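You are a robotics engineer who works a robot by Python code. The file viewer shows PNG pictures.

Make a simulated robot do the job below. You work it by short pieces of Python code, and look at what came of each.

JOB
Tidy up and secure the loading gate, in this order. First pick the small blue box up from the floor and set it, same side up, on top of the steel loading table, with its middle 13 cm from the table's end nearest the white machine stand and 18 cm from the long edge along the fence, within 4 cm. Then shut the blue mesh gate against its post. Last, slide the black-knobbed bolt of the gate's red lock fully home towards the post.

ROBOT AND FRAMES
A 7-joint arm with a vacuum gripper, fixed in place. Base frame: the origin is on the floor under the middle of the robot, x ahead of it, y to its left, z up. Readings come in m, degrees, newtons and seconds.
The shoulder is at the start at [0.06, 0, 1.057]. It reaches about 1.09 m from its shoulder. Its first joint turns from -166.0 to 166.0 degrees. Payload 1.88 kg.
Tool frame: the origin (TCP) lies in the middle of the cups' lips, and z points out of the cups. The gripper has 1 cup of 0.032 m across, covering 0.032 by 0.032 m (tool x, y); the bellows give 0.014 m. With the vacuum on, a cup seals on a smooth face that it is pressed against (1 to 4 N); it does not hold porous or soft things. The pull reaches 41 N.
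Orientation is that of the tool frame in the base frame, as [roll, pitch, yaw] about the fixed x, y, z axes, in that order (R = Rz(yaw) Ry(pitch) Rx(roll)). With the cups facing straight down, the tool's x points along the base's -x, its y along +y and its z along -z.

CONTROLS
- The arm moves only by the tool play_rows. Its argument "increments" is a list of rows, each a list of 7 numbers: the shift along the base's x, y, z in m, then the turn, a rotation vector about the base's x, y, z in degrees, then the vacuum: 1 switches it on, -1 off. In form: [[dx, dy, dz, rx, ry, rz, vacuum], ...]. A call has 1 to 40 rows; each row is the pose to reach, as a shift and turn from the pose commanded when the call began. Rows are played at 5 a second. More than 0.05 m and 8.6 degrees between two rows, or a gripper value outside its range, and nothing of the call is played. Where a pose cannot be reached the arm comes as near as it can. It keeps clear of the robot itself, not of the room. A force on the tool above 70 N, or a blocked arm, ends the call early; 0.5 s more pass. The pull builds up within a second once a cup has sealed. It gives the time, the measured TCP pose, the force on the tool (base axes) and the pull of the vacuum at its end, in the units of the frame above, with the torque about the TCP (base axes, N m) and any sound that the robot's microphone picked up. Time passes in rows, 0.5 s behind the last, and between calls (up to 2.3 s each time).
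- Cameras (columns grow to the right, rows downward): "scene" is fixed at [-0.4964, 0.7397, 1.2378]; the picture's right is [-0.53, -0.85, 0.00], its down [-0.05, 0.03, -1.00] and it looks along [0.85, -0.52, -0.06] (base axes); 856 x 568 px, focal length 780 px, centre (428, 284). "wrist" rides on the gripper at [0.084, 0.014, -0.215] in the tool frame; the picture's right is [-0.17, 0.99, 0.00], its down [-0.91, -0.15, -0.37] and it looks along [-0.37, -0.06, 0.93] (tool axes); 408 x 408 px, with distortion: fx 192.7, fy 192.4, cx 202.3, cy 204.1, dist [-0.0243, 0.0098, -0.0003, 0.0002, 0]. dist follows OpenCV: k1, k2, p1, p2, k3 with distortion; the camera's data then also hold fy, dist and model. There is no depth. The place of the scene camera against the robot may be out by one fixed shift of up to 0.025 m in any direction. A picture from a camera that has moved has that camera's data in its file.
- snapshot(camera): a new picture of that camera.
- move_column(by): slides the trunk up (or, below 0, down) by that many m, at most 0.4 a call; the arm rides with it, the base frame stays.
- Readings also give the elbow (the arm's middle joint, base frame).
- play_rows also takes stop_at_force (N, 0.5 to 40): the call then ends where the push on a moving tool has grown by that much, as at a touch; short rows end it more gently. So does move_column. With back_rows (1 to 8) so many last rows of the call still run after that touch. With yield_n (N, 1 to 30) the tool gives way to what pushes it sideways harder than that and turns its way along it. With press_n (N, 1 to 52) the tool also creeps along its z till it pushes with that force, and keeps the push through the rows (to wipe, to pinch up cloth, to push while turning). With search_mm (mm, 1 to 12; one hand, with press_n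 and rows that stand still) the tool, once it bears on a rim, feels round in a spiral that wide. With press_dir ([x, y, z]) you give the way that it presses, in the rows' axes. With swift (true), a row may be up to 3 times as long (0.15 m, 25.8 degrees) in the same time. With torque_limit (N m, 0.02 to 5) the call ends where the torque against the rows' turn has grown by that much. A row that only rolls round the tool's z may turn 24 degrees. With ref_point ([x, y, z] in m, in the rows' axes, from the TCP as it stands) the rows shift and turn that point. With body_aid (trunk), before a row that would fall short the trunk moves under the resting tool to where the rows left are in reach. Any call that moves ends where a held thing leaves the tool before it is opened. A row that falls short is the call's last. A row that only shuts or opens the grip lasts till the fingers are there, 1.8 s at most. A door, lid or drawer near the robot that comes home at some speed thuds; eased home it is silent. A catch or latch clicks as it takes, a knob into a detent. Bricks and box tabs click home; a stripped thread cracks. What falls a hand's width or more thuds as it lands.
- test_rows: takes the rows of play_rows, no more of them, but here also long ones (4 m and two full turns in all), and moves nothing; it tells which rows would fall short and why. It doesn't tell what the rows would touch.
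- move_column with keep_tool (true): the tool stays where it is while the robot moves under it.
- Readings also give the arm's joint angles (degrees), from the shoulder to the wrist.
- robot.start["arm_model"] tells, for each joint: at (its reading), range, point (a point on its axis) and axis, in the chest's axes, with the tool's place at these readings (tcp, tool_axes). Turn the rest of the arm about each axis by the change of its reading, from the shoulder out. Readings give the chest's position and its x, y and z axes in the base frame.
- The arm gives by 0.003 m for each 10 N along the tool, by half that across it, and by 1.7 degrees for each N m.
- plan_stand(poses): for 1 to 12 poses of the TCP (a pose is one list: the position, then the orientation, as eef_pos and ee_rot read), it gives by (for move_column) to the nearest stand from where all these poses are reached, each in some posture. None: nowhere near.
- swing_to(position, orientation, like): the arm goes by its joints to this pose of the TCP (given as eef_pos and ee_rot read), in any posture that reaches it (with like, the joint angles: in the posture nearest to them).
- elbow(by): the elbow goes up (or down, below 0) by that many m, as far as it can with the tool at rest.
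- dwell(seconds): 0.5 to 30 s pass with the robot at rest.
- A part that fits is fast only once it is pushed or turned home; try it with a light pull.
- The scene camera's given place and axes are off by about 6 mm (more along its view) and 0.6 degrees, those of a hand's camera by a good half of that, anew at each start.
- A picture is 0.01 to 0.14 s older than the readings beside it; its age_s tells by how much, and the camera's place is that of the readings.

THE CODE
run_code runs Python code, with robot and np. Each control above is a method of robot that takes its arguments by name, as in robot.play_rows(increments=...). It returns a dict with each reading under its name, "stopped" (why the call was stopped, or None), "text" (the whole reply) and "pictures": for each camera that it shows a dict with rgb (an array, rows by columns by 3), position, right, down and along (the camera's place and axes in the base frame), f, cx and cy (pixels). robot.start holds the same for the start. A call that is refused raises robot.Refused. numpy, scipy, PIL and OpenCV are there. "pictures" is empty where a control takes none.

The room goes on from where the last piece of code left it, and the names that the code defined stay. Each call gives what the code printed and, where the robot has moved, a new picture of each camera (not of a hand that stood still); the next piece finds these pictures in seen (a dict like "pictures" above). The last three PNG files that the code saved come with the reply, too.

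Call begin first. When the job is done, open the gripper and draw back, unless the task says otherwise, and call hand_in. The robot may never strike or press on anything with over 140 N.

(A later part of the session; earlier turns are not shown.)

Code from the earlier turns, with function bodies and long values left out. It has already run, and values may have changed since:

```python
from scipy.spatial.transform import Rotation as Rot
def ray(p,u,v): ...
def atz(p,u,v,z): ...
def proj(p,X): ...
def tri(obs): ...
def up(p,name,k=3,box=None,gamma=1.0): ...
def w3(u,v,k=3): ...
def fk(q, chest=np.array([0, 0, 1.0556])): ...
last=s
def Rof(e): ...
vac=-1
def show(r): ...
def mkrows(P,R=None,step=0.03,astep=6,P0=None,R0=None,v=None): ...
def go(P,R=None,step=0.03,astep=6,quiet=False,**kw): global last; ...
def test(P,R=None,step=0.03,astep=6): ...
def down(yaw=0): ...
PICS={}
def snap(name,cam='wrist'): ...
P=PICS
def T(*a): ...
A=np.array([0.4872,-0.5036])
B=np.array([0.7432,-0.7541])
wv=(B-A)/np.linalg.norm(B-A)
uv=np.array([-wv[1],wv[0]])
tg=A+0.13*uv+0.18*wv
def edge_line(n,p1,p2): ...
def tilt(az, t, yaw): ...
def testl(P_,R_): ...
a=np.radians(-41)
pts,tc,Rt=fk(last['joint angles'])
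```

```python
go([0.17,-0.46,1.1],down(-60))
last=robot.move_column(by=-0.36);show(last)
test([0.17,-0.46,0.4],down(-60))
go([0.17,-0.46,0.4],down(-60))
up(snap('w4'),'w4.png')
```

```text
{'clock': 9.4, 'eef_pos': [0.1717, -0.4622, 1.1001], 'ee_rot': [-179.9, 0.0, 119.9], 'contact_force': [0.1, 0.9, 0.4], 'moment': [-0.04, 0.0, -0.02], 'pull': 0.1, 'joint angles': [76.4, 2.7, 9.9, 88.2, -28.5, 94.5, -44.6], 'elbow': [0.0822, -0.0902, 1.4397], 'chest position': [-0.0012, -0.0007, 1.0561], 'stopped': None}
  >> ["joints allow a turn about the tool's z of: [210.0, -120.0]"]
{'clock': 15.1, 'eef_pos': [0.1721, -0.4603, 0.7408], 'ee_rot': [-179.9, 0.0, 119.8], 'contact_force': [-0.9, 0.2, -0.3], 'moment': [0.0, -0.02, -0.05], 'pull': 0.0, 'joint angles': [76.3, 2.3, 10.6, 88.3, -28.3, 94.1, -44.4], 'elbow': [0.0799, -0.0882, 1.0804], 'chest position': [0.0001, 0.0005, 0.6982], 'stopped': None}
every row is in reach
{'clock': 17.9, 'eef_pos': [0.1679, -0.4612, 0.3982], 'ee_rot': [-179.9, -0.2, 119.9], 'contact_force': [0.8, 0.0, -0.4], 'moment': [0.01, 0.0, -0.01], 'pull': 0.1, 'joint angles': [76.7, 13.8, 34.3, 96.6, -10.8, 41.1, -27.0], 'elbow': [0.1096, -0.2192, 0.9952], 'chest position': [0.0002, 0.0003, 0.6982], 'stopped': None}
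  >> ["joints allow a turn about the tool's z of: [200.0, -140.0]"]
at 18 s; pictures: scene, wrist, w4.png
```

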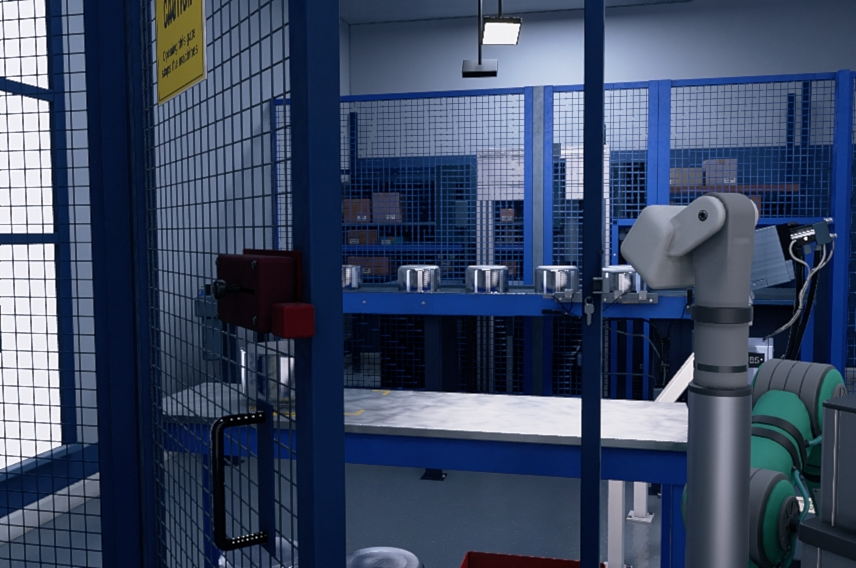

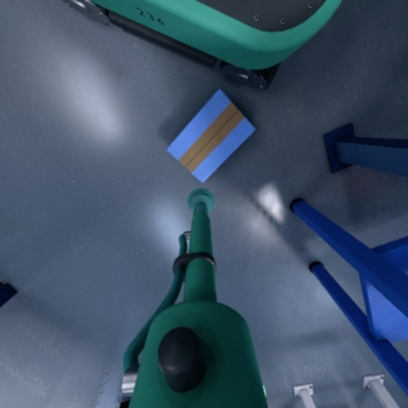

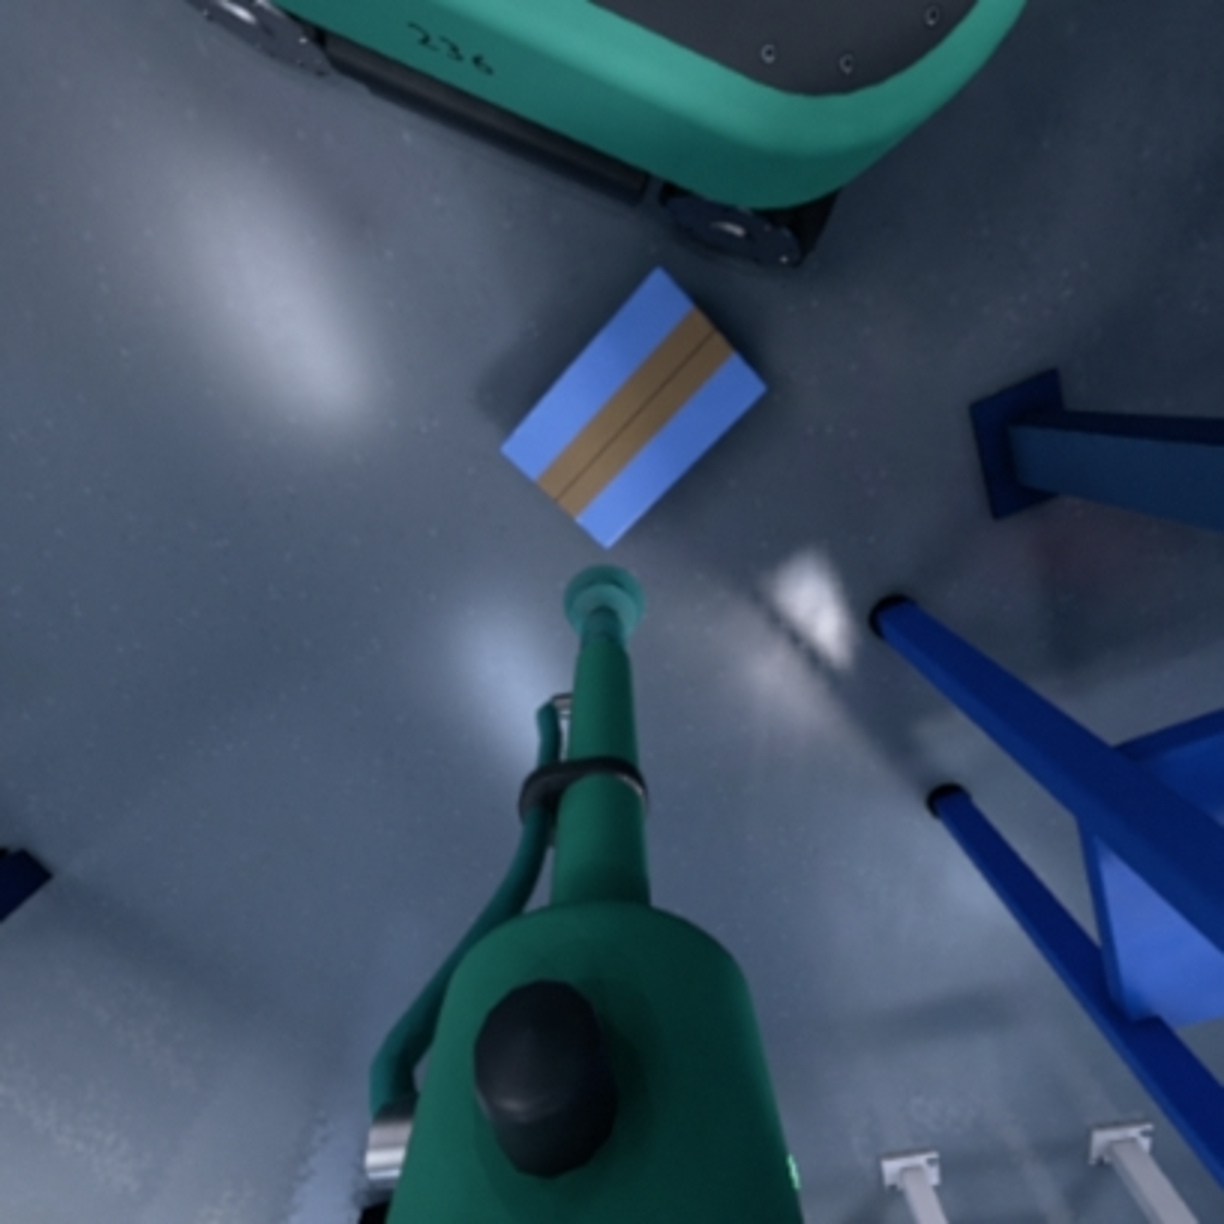

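```python
ba=T(('w1',396,333),('w2',468,421),('w3',557,389),('w4',500,449))
bb=T(('w1',389,393),('w2',487,478),('w3',588,441),('w0',299,404),('w4',607,549))
bc=T(('w1',474,415),('w2',566,455),('w3',663,393),('w0',383,424),('w4',767,388))
bd=T(('w1',483,353),('w2',547,398),('w3',634,340),('w4',659,266))
for b in (ba,bb,bc,bd):print(b)
for z in [0.08,0.09,0.1]:
    C=np.array([atz(P['w4'],*w3(*q),z) for q in [(500,449),(607,549),(767,388),(659,266)]])
    print(z,C.mean(0),np.linalg.norm(C-np.roll(C,1,0),axis=1),np.degrees(np.arctan2(*(C[2]-C[1]+C[3]-C[0])[1::-1])))
print('post plate',[atz(P['w4'],*w3(*q),0.005) for q in [(970,405),(1058,368),(996,520)]])
print('post',[atz(P['w4'],*w3(*q),0.005) for q in [(1008,427),(1018,482),(1040,411)]])
```

```text
(array([ 0.0651, -0.4651,  0.0911]), [0.0042, 0.0071, 0.0004, 0.0039])
(array([ 0.1856, -0.5189,  0.0879]), [0.0031, 0.0065, 0.0021, 0.0032, 0.0033])
(array([ 0.2644, -0.3368,  0.0897]), [0.0042, 0.0041, 0.0044, 0.0035, 0.0017])
(array([ 0.1432, -0.2862,  0.0958]), [0.0026, 0.0043, 0.0012, 0.0031])
0.08 [ 0.1678 -0.4011  0.08  ] [0.1984 0.1328 0.199  0.1329] 66.47262406288296
0.09 [ 0.1673 -0.4007  0.09  ] [0.1947 0.1303 0.1953 0.1304] 66.47262406288296
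0.1 [ 0.1667 -0.4003  0.1   ] [0.191  0.1278 0.1916 0.1279] 66.47262406288296
post plate [array([ 0.4837, -0.2729,  0.005 ]), array([ 0.5457, -0.2131,  0.005 ]), array([ 0.5755, -0.3628,  0.005 ])]
post [array([ 0.5318, -0.2773,  0.005 ]), array([ 0.574 , -0.3203,  0.005 ]), array([ 0.5532, -0.2529,  0.005 ])]
at 18 s; pictures: none, as the robot has not moved
```

```python
bc0=np.array([0.1673,-0.4007]);bl=np.array([np.cos(np.radians(66.5)),np.sin(np.radians(66.5))])
g=bc0+0.012*bl
test([g[0],g[1]-0.02,0.3],down(-113.5))
go([g[0],g[1]-0.02,0.3],down(-113.5))
test([g[0],g[1],0.08],down(-113.5))
go([g[0],g[1],0.135],down(-113.5),step=0.02)
last=robot.dwell(seconds=1.5);show(last)
up(snap('w5'),'w5.png')
```

```text
every row is in reach
{'clock': 20.3, 'eef_pos': [0.1739, -0.4105, 0.3007], 'ee_rot': [180.0, -0.2, 66.8], 'contact_force': [-0.7, -0.1, -0.5], 'moment': [-0.02, -0.03, 0.03], 'pull': 0.0, 'joint angles': [74.5, 17.4, 45.0, 96.8, -6.0, 24.3, 32.4], 'elbow': [0.1291, -0.2417, 0.9486], 'chest position': [-0.0001, 0.0001, 0.7025], 'stopped': None}
  >> ["joints allow a turn about the tool's z of: [140.0, -200.0]"]
every row is in reach
{'clock': 23.0, 'eef_pos': [0.1722, -0.3889, 0.1353], 'ee_rot': [-179.9, 0.3, 66.5], 'contact_force': [0.0, -1.0, 0.0], 'moment': [0.0, 0.01, -0.01], 'pull': 0.0, 'joint angles': [73.7, 38.1, 53.2, 82.0, -4.3, 7.5, 40.4], 'elbow': [0.1497, -0.3086, 0.8145], 'chest position': [-0.0001, 0.0001, 0.7024], 'stopped': None}
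  >> ["joints allow a turn about the tool's z of: [130.0, -360.0]"]
{'clock': 24.5, 'eef_pos': [0.1723, -0.3889, 0.1353], 'ee_rot': [-179.9, 0.3, 66.5], 'contact_force': [0.3, -0.1, 0.6], 'moment': [0.01, 0.01, 0.02], 'pull': 0.0, 'joint angles': [73.7, 38.1, 53.2, 82.0, -4.4, 7.5, 40.5], 'elbow': [0.1516, -0.3062, 0.8151], 'chest position': [-0.0001, 0.0001, 0.7024], 'stopped': None}
  >> ['mean force: [-0.14, 0.03, 0.06]']
at 25 s; pictures: scene, wrist, w5.png
```

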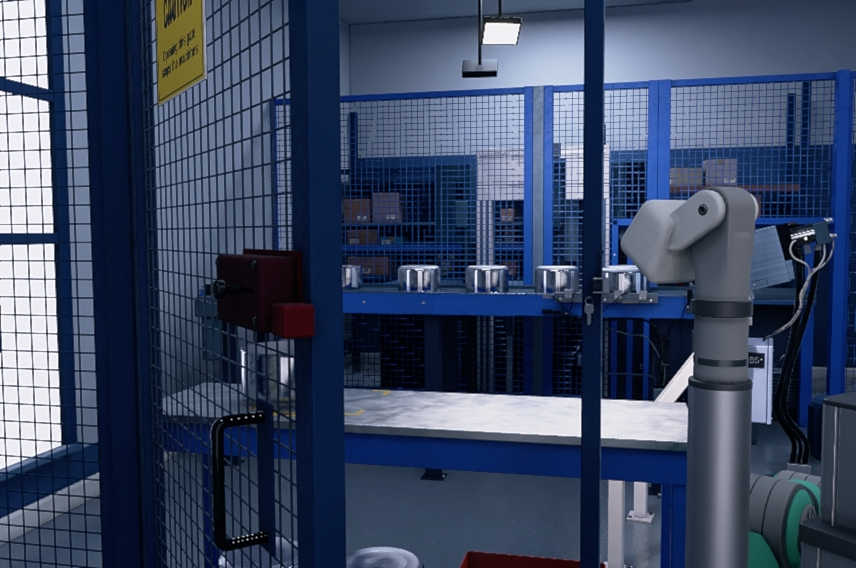

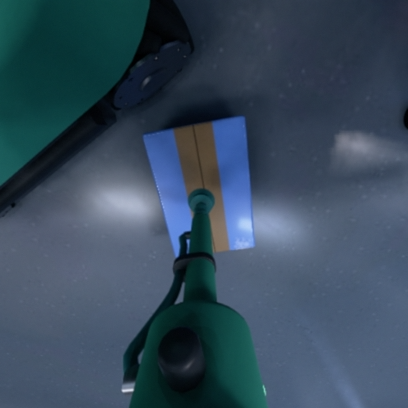

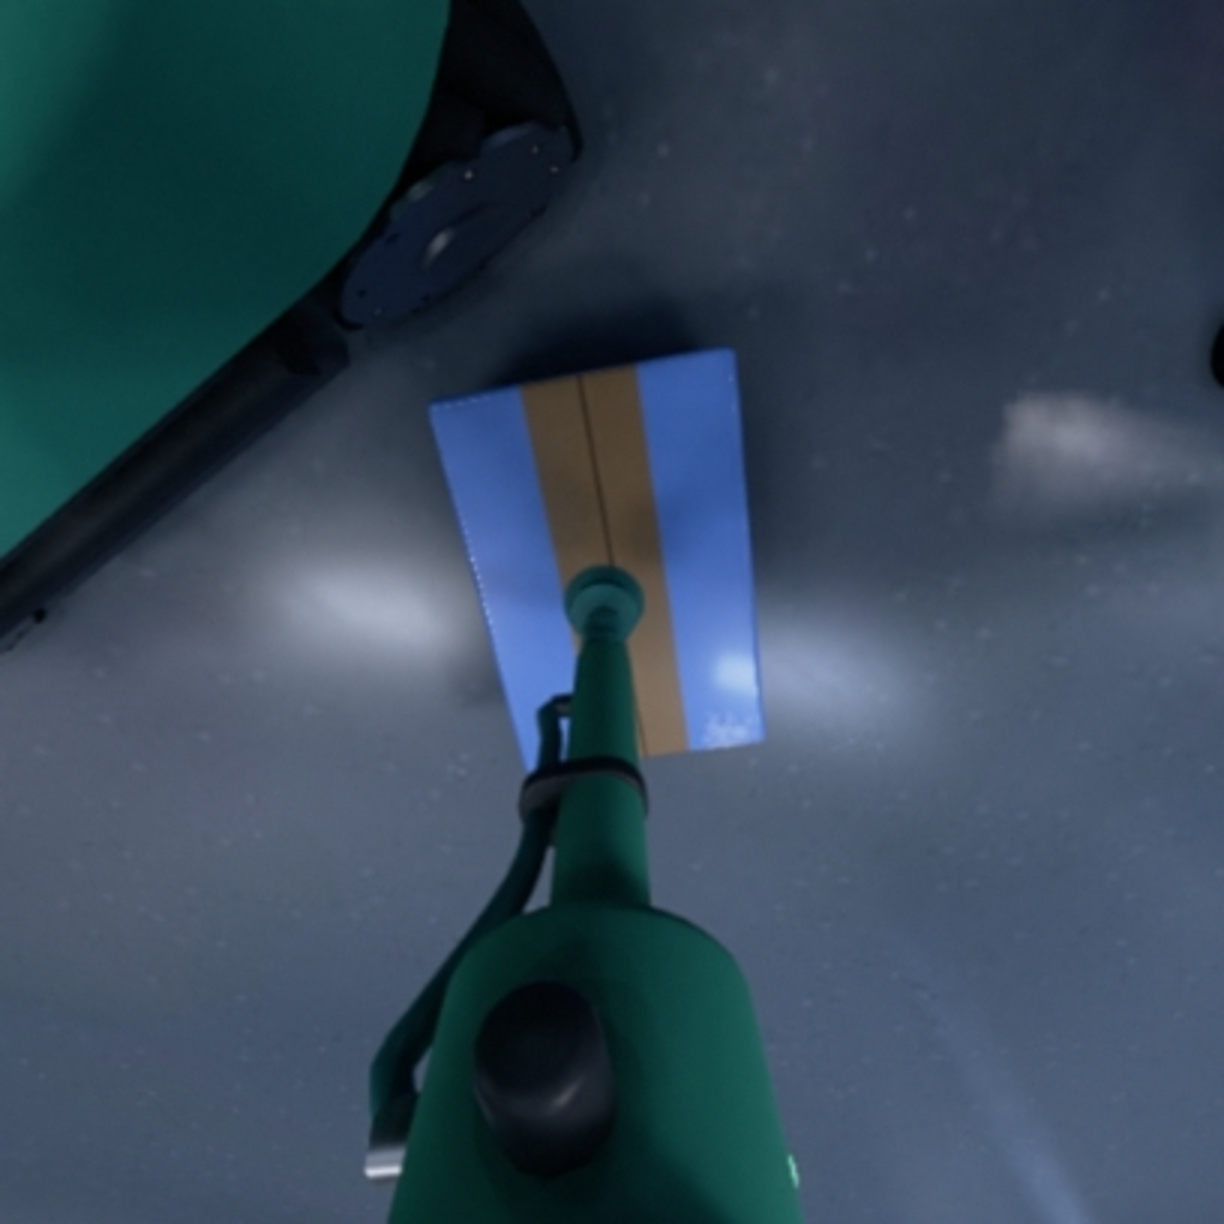

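```python
print('w4/w5',T(('w4',659,266),('w5',430,405)),T(('w4',767,388),('w5',735,348)),T(('w4',607,549),('w5',765,741)))
last=robot.move_column(by=-0.09,keep_tool=True);show(last)
go([g[0],g[1],0.07],down(-113.5),step=0.004,stop_at_force=4)
```

```text
w4/w5 (array([ 0.1464, -0.2823,  0.0766]), [0.0006, 0.0006]) (array([ 0.2713, -0.3358,  0.0704]), [0.0005, 0.0005]) (array([ 0.1891, -0.5189,  0.0803]), [0.0002, 0.0002])
{'clock': 26.9, 'eef_pos': [0.1722, -0.3889, 0.1349], 'ee_rot': [-179.9, 0.3, 66.5], 'contact_force': [0.8, -0.3, -0.2], 'moment': [0.02, -0.03, -0.04], 'pull': 0.0, 'joint angles': [73.8, 35.0, 54.9, 82.3, -4.1, 8.9, 39.5], 'elbow': [0.148, -0.2987, 0.8159], 'chest position': [-0.0005, -0.0006, 0.6914], 'stopped': None}
  >> ['out of reach, approached as far as the arm can: row 1']
{'clock': 30.8, 'eef_pos': [0.1719, -0.3892, 0.0816], 'ee_rot': [-179.9, 0.3, 66.5], 'contact_force': [-0.4, 0.5, 3.0], 'moment': [-0.02, -0.02, -0.04], 'pull': 0.0, 'joint angles': [73.9, 43.8, 55.4, 75.0, -4.6, 6.5, 41.1], 'elbow': [0.1498, -0.3132, 0.7631], 'chest position': [-0.0005, -0.0006, 0.6914], 'stopped': "stopped in row 17: the force on the tool changed by as much as was asked; the commanded pose now lies on the row's line, as far along as the tool got"}
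  >> ["joints allow a turn about the tool's z of: [130.0, -360.0]", "stopped in row 17: the force on the tool changed by as much as was asked; the commanded pose now lies on the row's line, as far along as the tool got"]
at 31 s; pictures: scene, wrist
```

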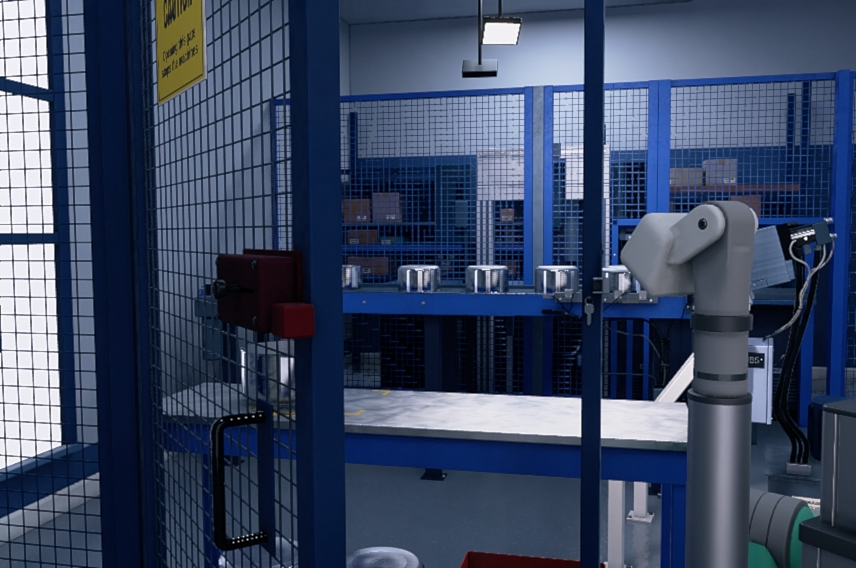

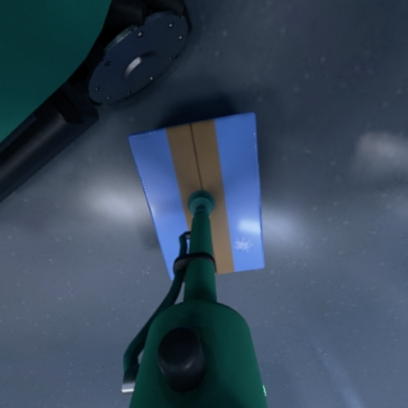

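```python
vac=1
last=robot.play_rows(increments=[[0,0,-0.001,0,0,0,1]]*6);show(last)
if last['pull']>15:
    p=np.array(last['eef_pos'])
    go(p+[0,0,0.04],step=0.005)
    last=robot.dwell(seconds=1.5);show(last)
```

```text
{'clock': 32.0, 'eef_pos': [0.1714, -0.3891, 0.0796], 'ee_rot': [180.0, -0.1, 66.4], 'contact_force': [0.0, 0.6, 3.0], 'moment': [0.02, -0.02, -0.02], 'pull': 40.9, 'joint angles': [74.0, 44.5, 54.6, 75.2, -2.1, 6.5, 38.4], 'elbow': [0.1495, -0.3158, 0.7648], 'chest position': [-0.0013, -0.0016, 0.6923], 'stopped': None}
  >> ['mean force: [0.79, 0.32, 3.54]', "joints allow a turn about the tool's z of: [130.0, -360.0]"]
{'clock': 34.3, 'eef_pos': [0.1717, -0.3889, 0.1189], 'ee_rot': [-179.9, -0.2, 66.4], 'contact_force': [0.4, 0.5, -6.2], 'moment': [0.11, 0.02, -0.01], 'pull': 40.8, 'joint angles': [74.0, 38.0, 54.5, 80.3, -2.0, 8.5, 37.3], 'elbow': [0.1482, -0.3067, 0.7996], 'chest position': [-0.0013, -0.0018, 0.6923], 'stopped': None}
  >> ["joints allow a turn about the tool's z of: [130.0, -360.0]"]
{'clock': 35.8, 'eef_pos': [0.1717, -0.3891, 0.1189], 'ee_rot': [180.0, -0.2, 66.4], 'contact_force': [-0.5, 0.5, -7.2], 'moment': [0.1, 0.01, 0.0], 'pull': 40.4, 'joint angles': [74.0, 38.0, 54.5, 80.3, -2.0, 8.5, 37.3], 'elbow': [0.1482, -0.3067, 0.7996], 'chest position': [-0.0013, -0.0018, 0.6923], 'stopped': None}
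  >> ['mean force: [-0.09, -0.09, -6.7]']
at 36 s; pictures: scene, wrist
```

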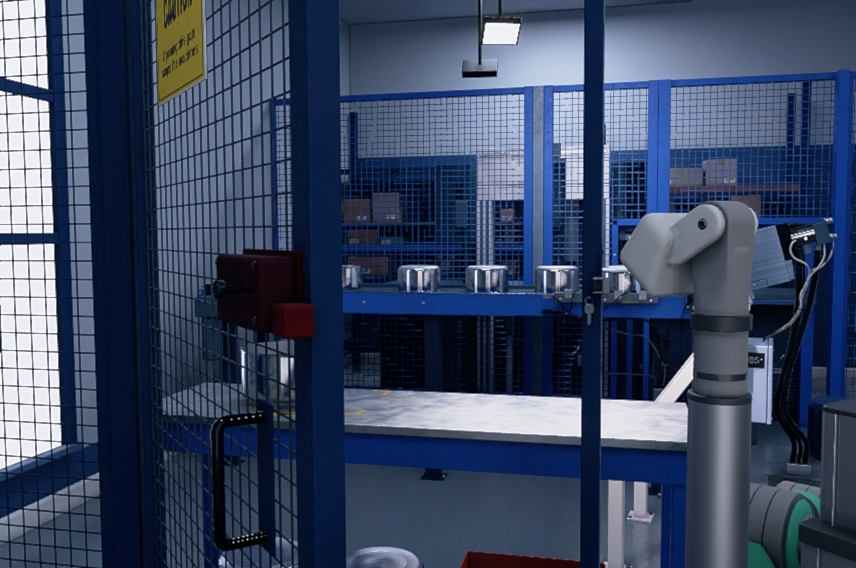

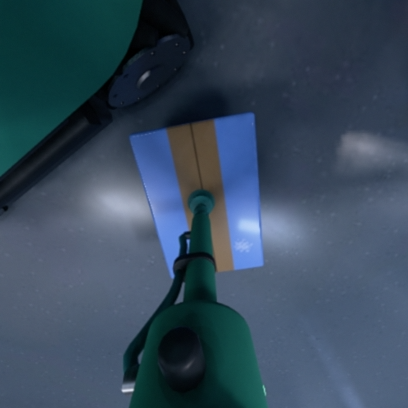

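```python
go([0.17,-0.48,0.15],down(-113.5),step=0.012)
test([0.17,-0.50,0.55],down(-113.5),step=0.02)
go([0.17,-0.50,0.55],down(-113.5),step=0.02)
assert last['pull']>30
last=robot.move_column(by=0.36);show(last)
print(last['text'])
```

```text
{'clock': 37.9, 'eef_pos': [0.1695, -0.4799, 0.1521], 'ee_rot': [-179.8, 0.2, 66.3], 'contact_force': [0.2, -0.7, -6.9], 'moment': [0.07, -0.01, 0.03], 'pull': 40.7, 'joint angles': [76.9, 41.8, 46.2, 73.1, -6.2, 21.7, 31.9], 'elbow': [0.1354, -0.325, 0.8077], 'chest position': [-0.0013, -0.0018, 0.6923], 'stopped': None}
  >> ["joints allow a turn about the tool's z of: [140.0, -200.0]"]
every row is in reach
{'clock': 42.9, 'eef_pos': [0.17, -0.5, 0.5478], 'ee_rot': [179.8, 0.0, 66.6], 'contact_force': [0.4, 0.3, -7.3], 'moment': [0.06, 0.01, 0.01], 'pull': 40.7, 'joint angles': [77.6, 7.3, 27.0, 88.8, -18.0, 66.5, 17.5], 'elbow': [0.0971, -0.167, 1.0288], 'chest position': [-0.0013, -0.0016, 0.6923], 'stopped': None}
  >> ["joints allow a turn about the tool's z of: [150.0, -190.0]"]
{'clock': 48.0, 'eef_pos': [0.1701, -0.4994, 0.9065], 'ee_rot': [179.8, 0.0, 66.6], 'contact_force': [0.2, 0.0, -6.1], 'moment': [0.07, 0.0, -0.04], 'pull': 40.7, 'joint angles': [77.5, 7.8, 26.1, 89.4, -18.0, 66.4, 17.5], 'elbow': [0.0957, -0.1657, 1.3902], 'chest position': [-0.0004, 0.0001, 1.0508], 'stopped': None}
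clock: 48.0
eef_pos: [0.1701, -0.4994, 0.9065]
ee_rot: [179.8, 0.0, 66.6]
contact_force: [0.2, 0.0, -6.1]
moment: [0.07, 0.0, -0.04]
pull: 40.7
joint angles: [77.5, 7.8, 26.1, 89.4, -18.0, 66.4, 17.5]
elbow: [0.0957, -0.1657, 1.3902]
trunk travel left (down, up): [-0.495, 0.095]
chest position: [-0.0004, 0.0001, 1.0508]
chest axes: [[1.0, 0.0, 0.0005], [0.0, 1.0, -0.0002], [-0.0005, 0.0002, 1.0]]
at 48 s; pictures: scene, wrist
```

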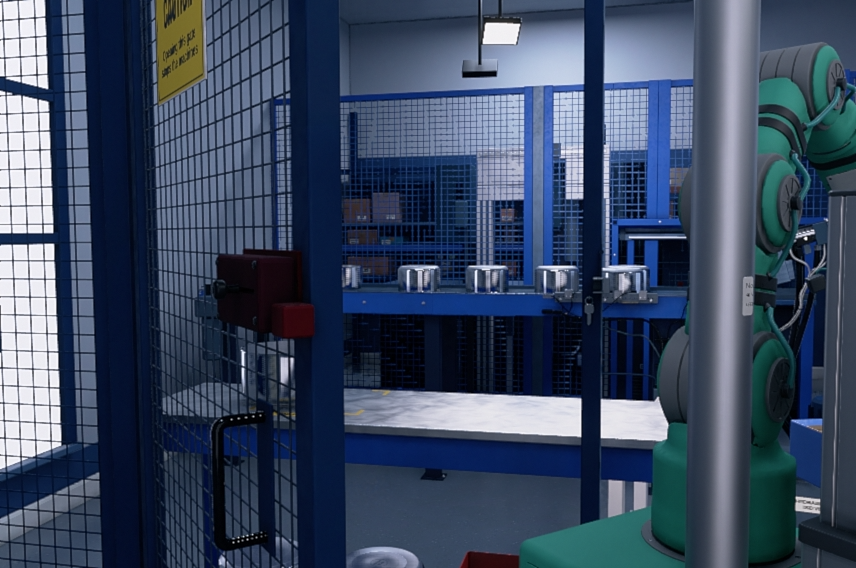

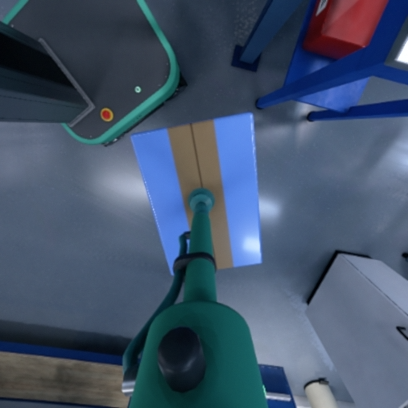

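```python
last=robot.move_column(by=0.075);show(last)
test([0.33,-0.56,0.97],down(-44.4),step=0.015,astep=4)
go([0.33,-0.56,0.97],down(-44.4),step=0.015,astep=4)
up(snap('w6'),'w6.png')
```

```text
{'clock': 49.5, 'eef_pos': [0.1707, -0.4993, 0.9819], 'ee_rot': [179.8, 0.0, 66.6], 'contact_force': [0.1, 0.1, -6.3], 'moment': [0.04, -0.01, -0.01], 'pull': 40.7, 'joint angles': [77.5, 7.8, 25.9, 89.6, -18.0, 66.4, 17.6], 'elbow': [0.0978, -0.1685, 1.4624], 'chest position': [-0.001, 0.0004, 1.126], 'stopped': None}
every row is in reach
{'clock': 53.6, 'eef_pos': [0.3307, -0.5618, 0.9708], 'ee_rot': [179.9, 0.3, 135.7], 'contact_force': [-0.2, 0.3, -6.8], 'moment': [0.04, 0.05, 0.0], 'pull': 40.5, 'joint angles': [64.3, 27.8, 17.8, 70.9, -20.6, 74.6, -41.0], 'elbow': [0.1724, -0.2345, 1.4111], 'chest position': [-0.0009, 0.0002, 1.126], 'stopped': None}
  >> ["joints allow a turn about the tool's z of: [210.0, -130.0]"]
at 54 s; pictures: scene, wrist, w6.png
```

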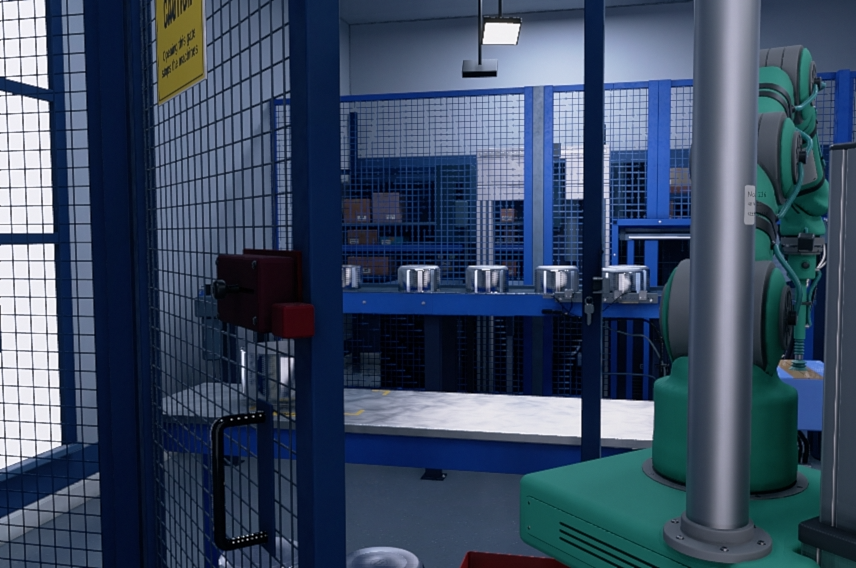

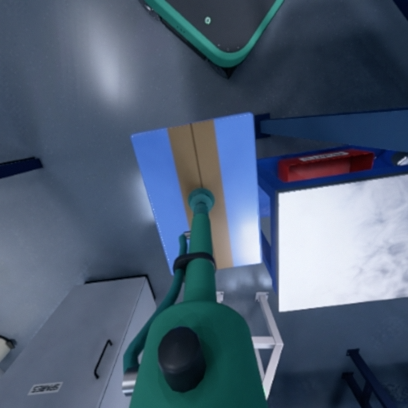

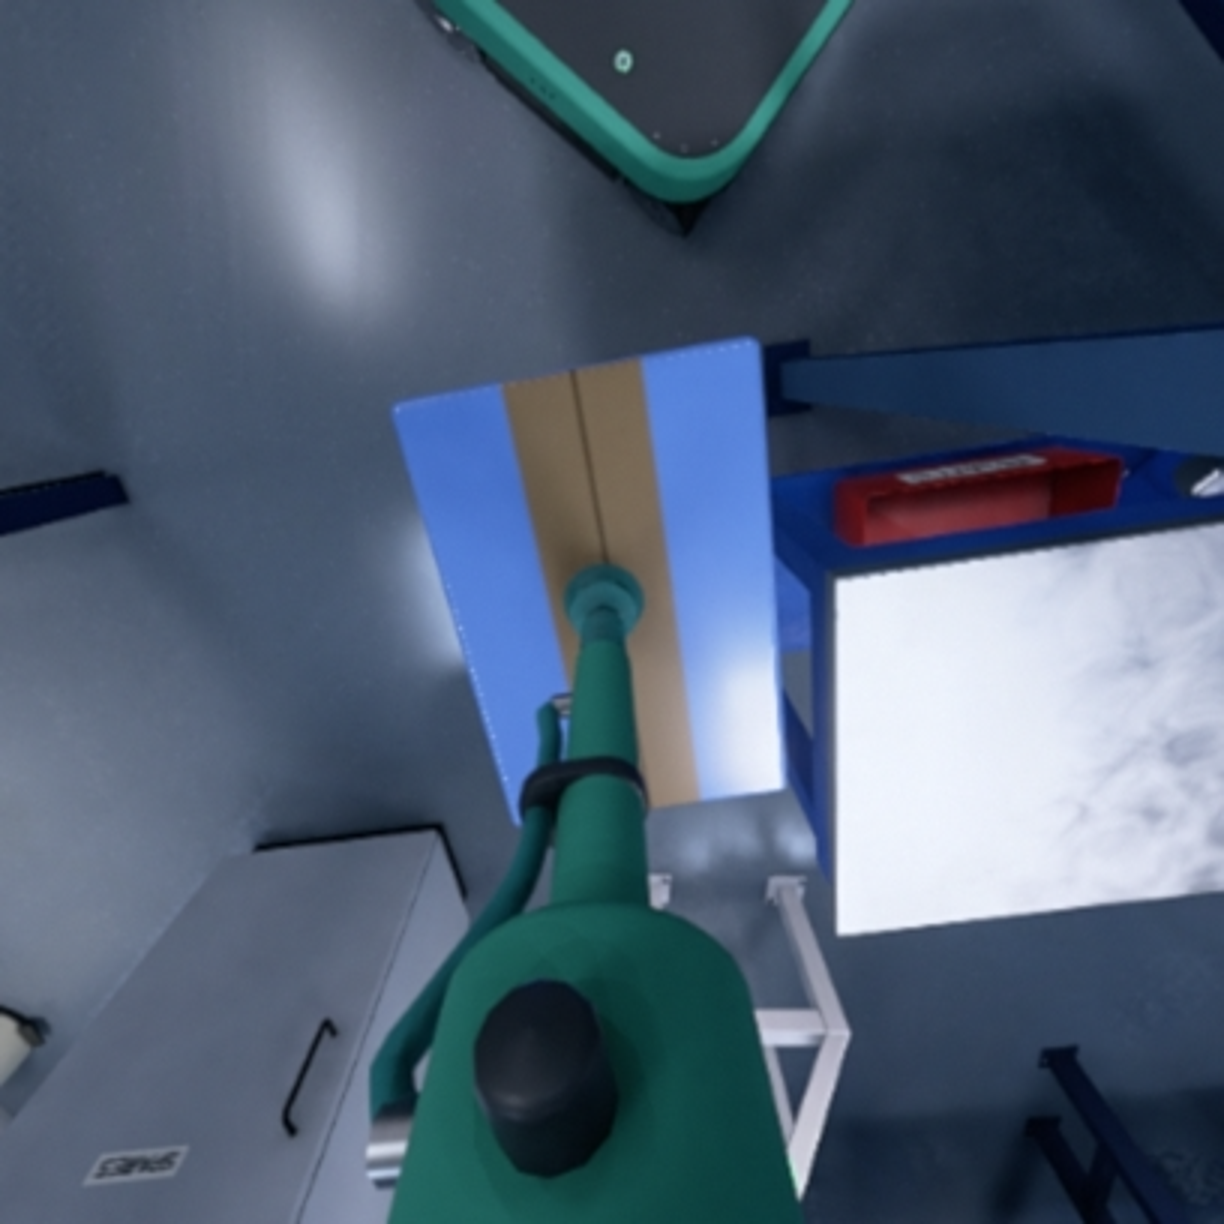

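```python
tA=T(('w0',132,652),('w1',282,634),('w3',768,631),('w6',834,579));tB=T(('w0',60,820),('w1',194,804),('w3',785,849),('w6',837,936))
print(tA,tB)
print([atz(P['w6'],*w3(*q),0.80) for q in [(834,579),(837,936),(1220,524),(1220,891)]])
print('long edge', atz(P['w1'],*w3(282,634),0.8), atz(P['w1'],*w3(922,992),0.8))
test([0.56,-0.53,0.94],down(-44.4),step=0.015)
go([0.56,-0.53,0.94],down(-44.4),step=0.015)
up(snap('w7'),'w7.png');up(snap('s7','scene'),'s7.png',k=3,box=(520,0,856,480),gamma=0.75)
```

```text
(array([ 0.4861, -0.5024,  0.8017]), [0.0032, 0.0038, 0.003, 0.0021]) (array([ 0.7439, -0.7554,  0.8002]), [0.0018, 0.0011, 0.0008, 0.0012])
[array([ 0.485 , -0.5012,  0.8   ]), array([ 0.7423, -0.755 ,  0.8   ]), array([ 0.6719, -0.3146,  0.8   ]), array([ 0.9869, -0.5076,  0.8   ])]
long edge [ 0.4885 -0.5079  0.8   ] [1.3765 0.3845 0.8   ]
every row is in reach
{'clock': 57.2, 'eef_pos': [0.5601, -0.5279, 0.94], 'ee_rot': [-179.9, -0.2, 135.7], 'contact_force': [-0.7, -0.1, -7.4], 'moment': [0.06, 0.08, 0.02], 'pull': 41.1, 'joint angles': [46.5, 52.5, 7.9, 45.1, -26.2, 88.9, -28.3], 'elbow': [0.2993, -0.2495, 1.3076], 'chest position': [-0.0006, 0.0002, 1.126], 'stopped': None}
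  >> ["joints allow a turn about the tool's z of: [200.0, -140.0]"]
at 57 s; pictures: scene, wrist, w7.png, s7.png
```

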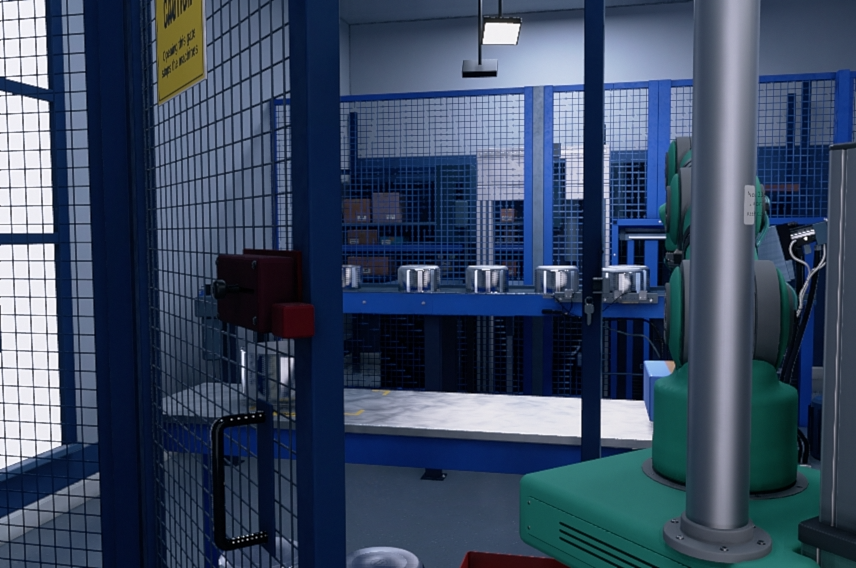

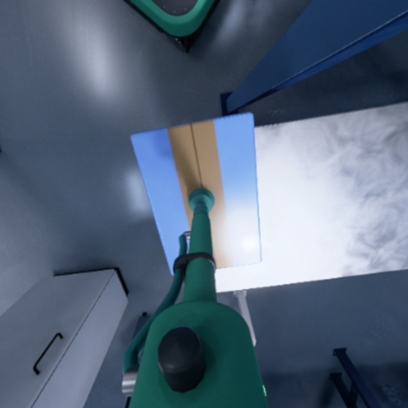

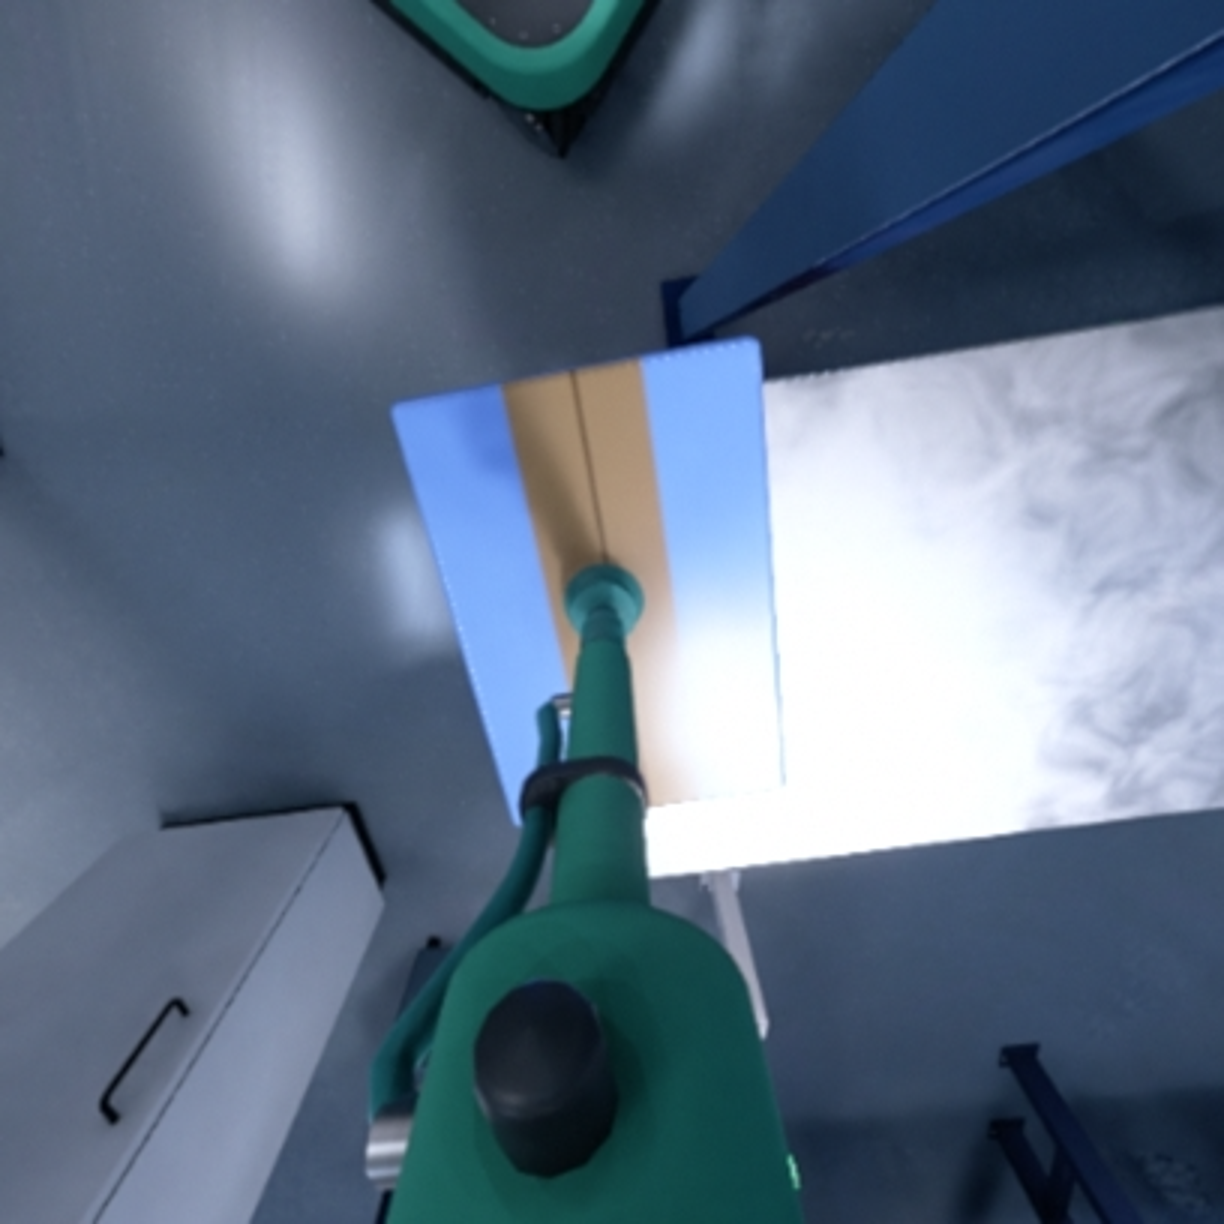

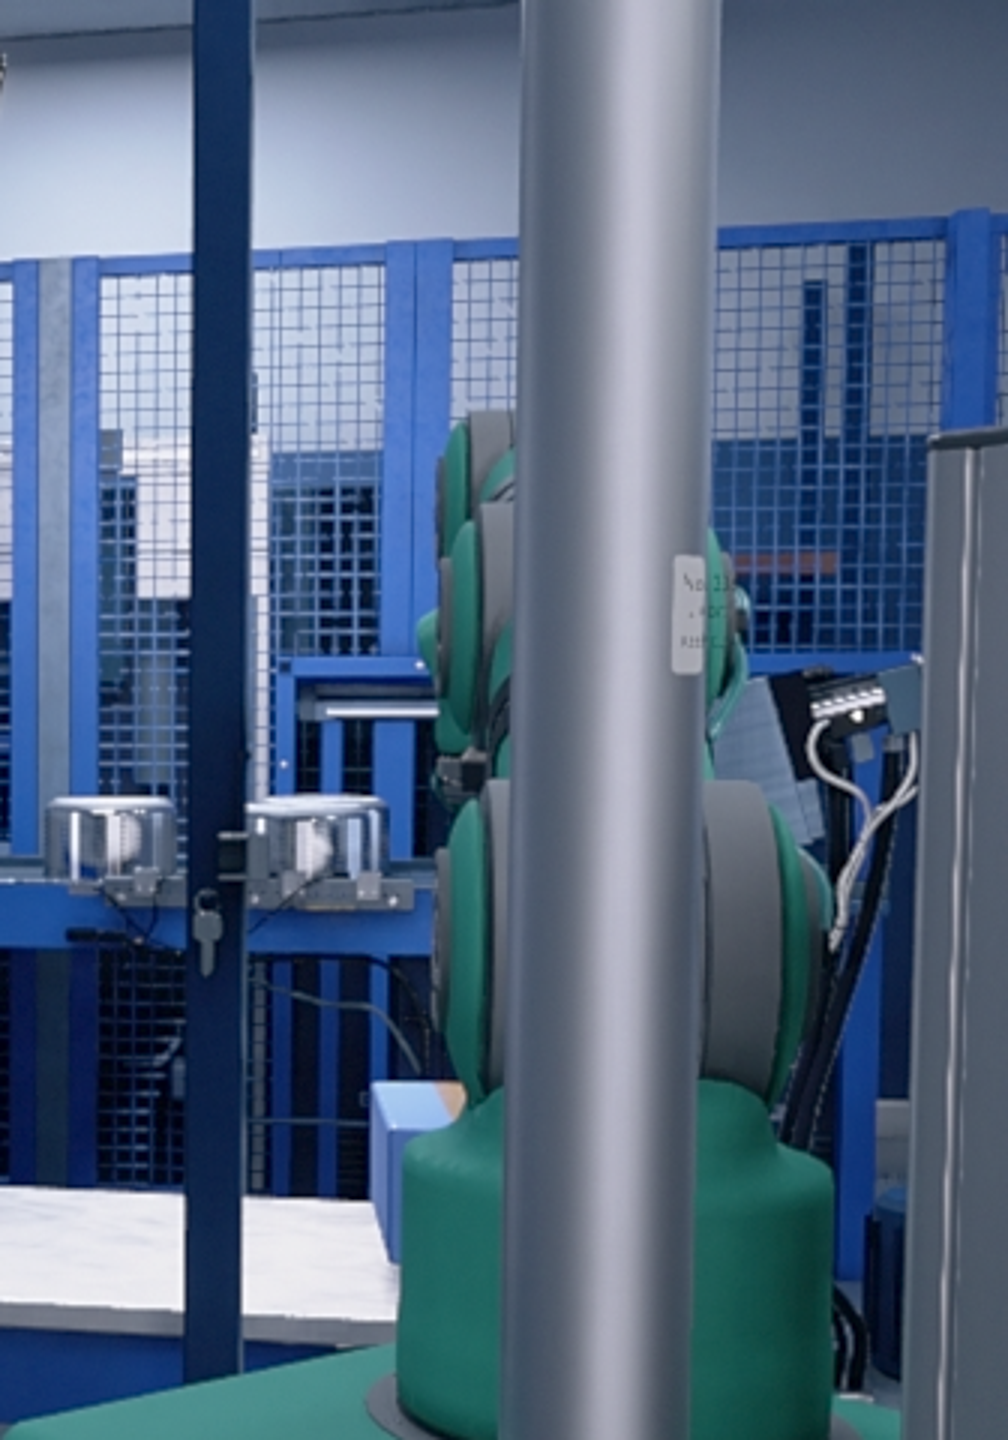

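```python
A=np.array([0.4857,-0.5020]);ang=np.radians(-44.7);wv=np.array([np.cos(ang),np.sin(ang)]);uv=np.array([-wv[1],wv[0]])
def TB(u,w,z): return np.r_[A+u*uv+w*wv,z]
def toT(X): return np.array([(X[:2]-A)@uv,(X[:2]-A)@wv,X[2]])
print(TB(.13,.18,.8),toT(np.array(last['eef_pos'])))
p=TB(0.112,0.102,0.915);print(p,np.hypot(p[0]-.06,p[1]))
test(p,down(-44.7),step=0.008)
go(p,down(-44.7),step=0.008,stop_at_force=8)
up(snap('s8','scene'),'s8.png',k=3,box=(520,0,856,480),gamma=0.75)
```

```text
[ 0.7051 -0.5362  0.8   ] [0.0339 0.0711 0.94  ]
[ 0.637  -0.4941  0.915 ] 0.7596571858634434
every row is in reach
{'clock': 61.1, 'eef_pos': [0.6359, -0.4951, 0.9152], 'ee_rot': [180.0, 0.0, 135.2], 'contact_force': [0.5, 0.5, -6.5], 'moment': [0.04, 0.08, 0.01], 'pull': 40.9, 'joint angles': [40.6, 64.2, 2.6, 33.9, -28.6, 94.8, -24.4], 'elbow': [0.3479, -0.2436, 1.2525], 'chest position': [-0.0005, 0.0002, 1.1259], 'stopped': None}
  >> ["joints allow a turn about the tool's z of: [200.0, -140.0]"]
at 61 s; pictures: scene, wrist, s8.png
```

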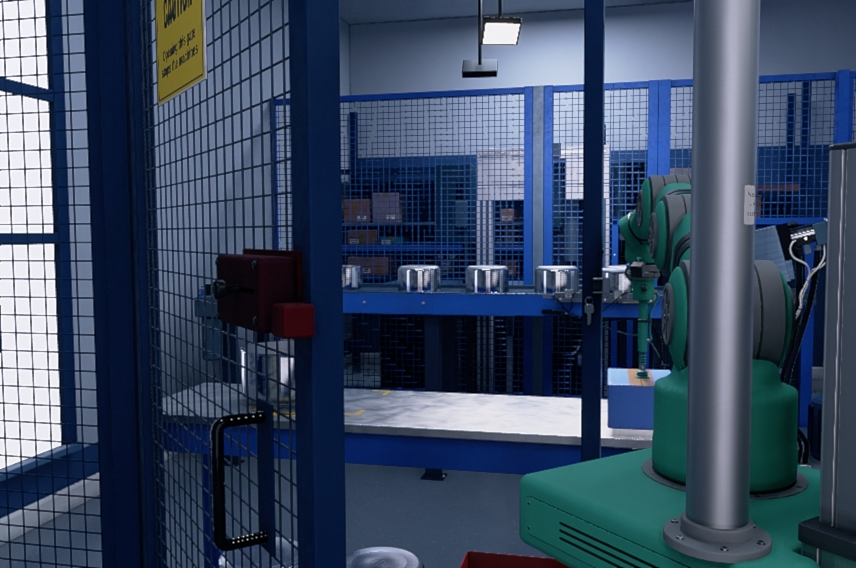

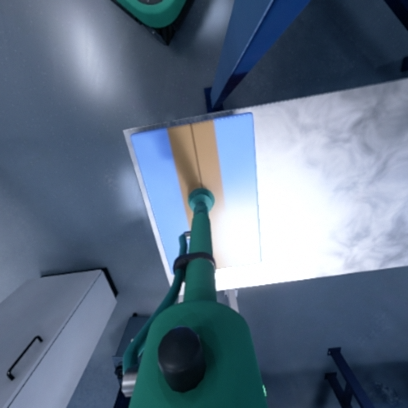

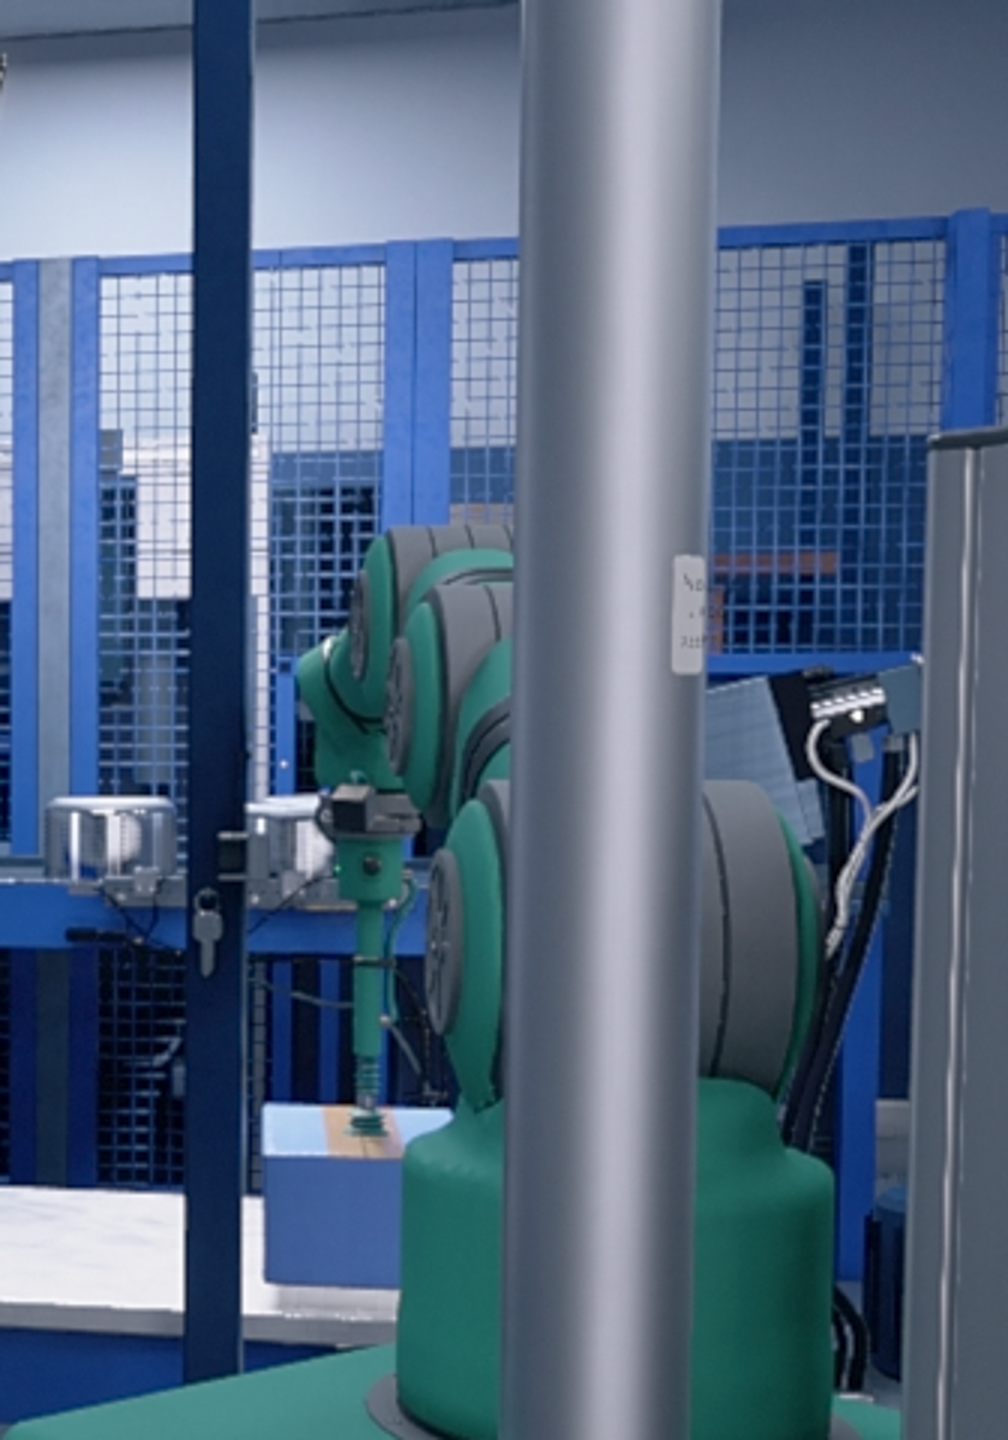

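```python
go(TB(0.118,0.110,0.905),down(-44.7),step=0.004,stop_at_force=6)
go(TB(0.118,0.110,0.87),down(-44.7),step=0.002,stop_at_force=7)
last=robot.dwell(seconds=1.0);show(last)
```

```text
{'clock': 62.4, 'eef_pos': [0.6464, -0.4955, 0.9052], 'ee_rot': [180.0, 0.0, 135.2], 'contact_force': [-0.5, 0.0, -6.8], 'moment': [0.06, 0.05, -0.03], 'pull': 40.5, 'joint angles': [40.2, 68.5, 0.5, 30.1, -29.4, 96.9, -24.8], 'elbow': [0.3558, -0.2494, 1.2341], 'chest position': [-0.0006, 0.0002, 1.126], 'stopped': None}
  >> ["joints allow a turn about the tool's z of: [200.0, -140.0]"]
{'clock': 64.2, 'eef_pos': [0.648, -0.4946, 0.8997], 'ee_rot': [179.9, 0.4, 135.2], 'contact_force': [0.6, -0.7, -4.5], 'moment': [0.0, -0.02, -0.03], 'pull': 40.7, 'joint angles': [40.2, 67.8, 1.5, 30.9, -28.6, 95.0, -24.1], 'elbow': [0.3535, -0.2459, 1.2318], 'chest position': [-0.0007, 0.0003, 1.1259], 'stopped': "stopped in row 6: the force on the tool changed by as much as was asked; the commanded pose now lies on the row's line, as far along as the tool got"}
  >> ["joints allow a turn about the tool's z of: [200.0, -140.0]", "stopped in row 6: the force on the tool changed by as much as was asked; the commanded pose now lies on the row's line, as far along as the tool got"]
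{'clock': 65.2, 'eef_pos': [0.6479, -0.4947, 0.9001], 'ee_rot': [179.8, 0.2, 135.2], 'contact_force': [0.3, 0.2, -5.1], 'moment': [-0.03, -0.09, 0.0], 'pull': 40.9, 'joint angles': [40.2, 68.8, 0.7, 29.9, -29.2, 96.4, -24.6], 'elbow': [0.3527, -0.2486, 1.2296], 'chest position': [-0.0008, 0.0003, 1.1259], 'stopped': None}
  >> ['mean force: [-0.09, 0.27, -4.14]']
at 65 s; pictures: scene, wrist
```

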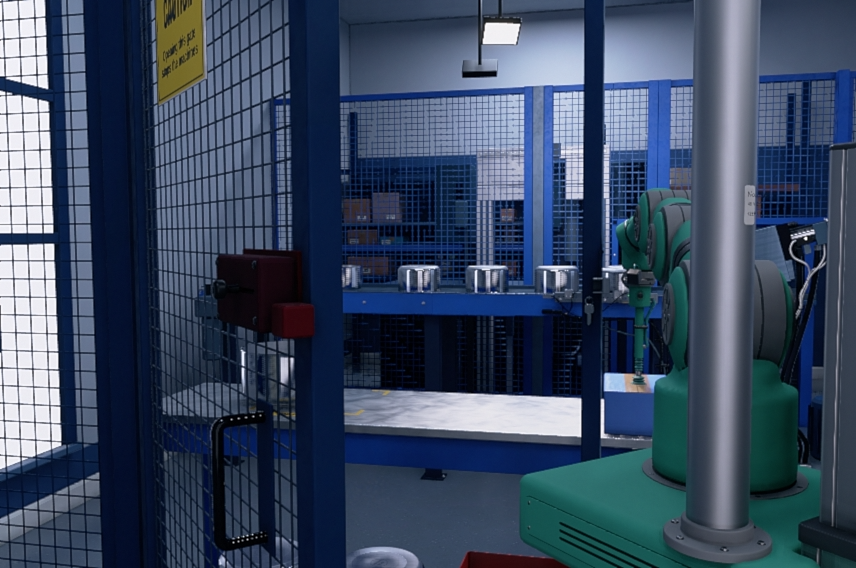

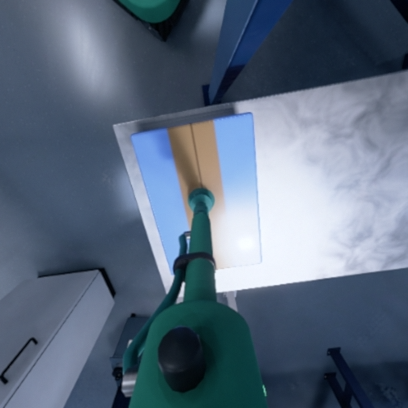

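```python
import re
def meanf(r):
    m=re.search(r'mean force: \[(.*?)\]',r['text']);return np.array(eval(m.group(1))) if m else None
for i in range(8):
    last=robot.play_rows(increments=[[0,0,-0.0015,0,0,0,1]]*5);f=meanf(last);print(last['eef_pos'],f,last['moment'])
    if f[2]>0.3:break
```

```text
[0.648, -0.4948, 0.8995] [ 0.08  0.18 -2.53] [-0.07, -0.1, 0.02]
[0.6469, -0.4959, 0.8986] [-0.11  0.25  0.87] [-0.04, -0.11, 0.04]
at 67 s; pictures: scene, wrist
```

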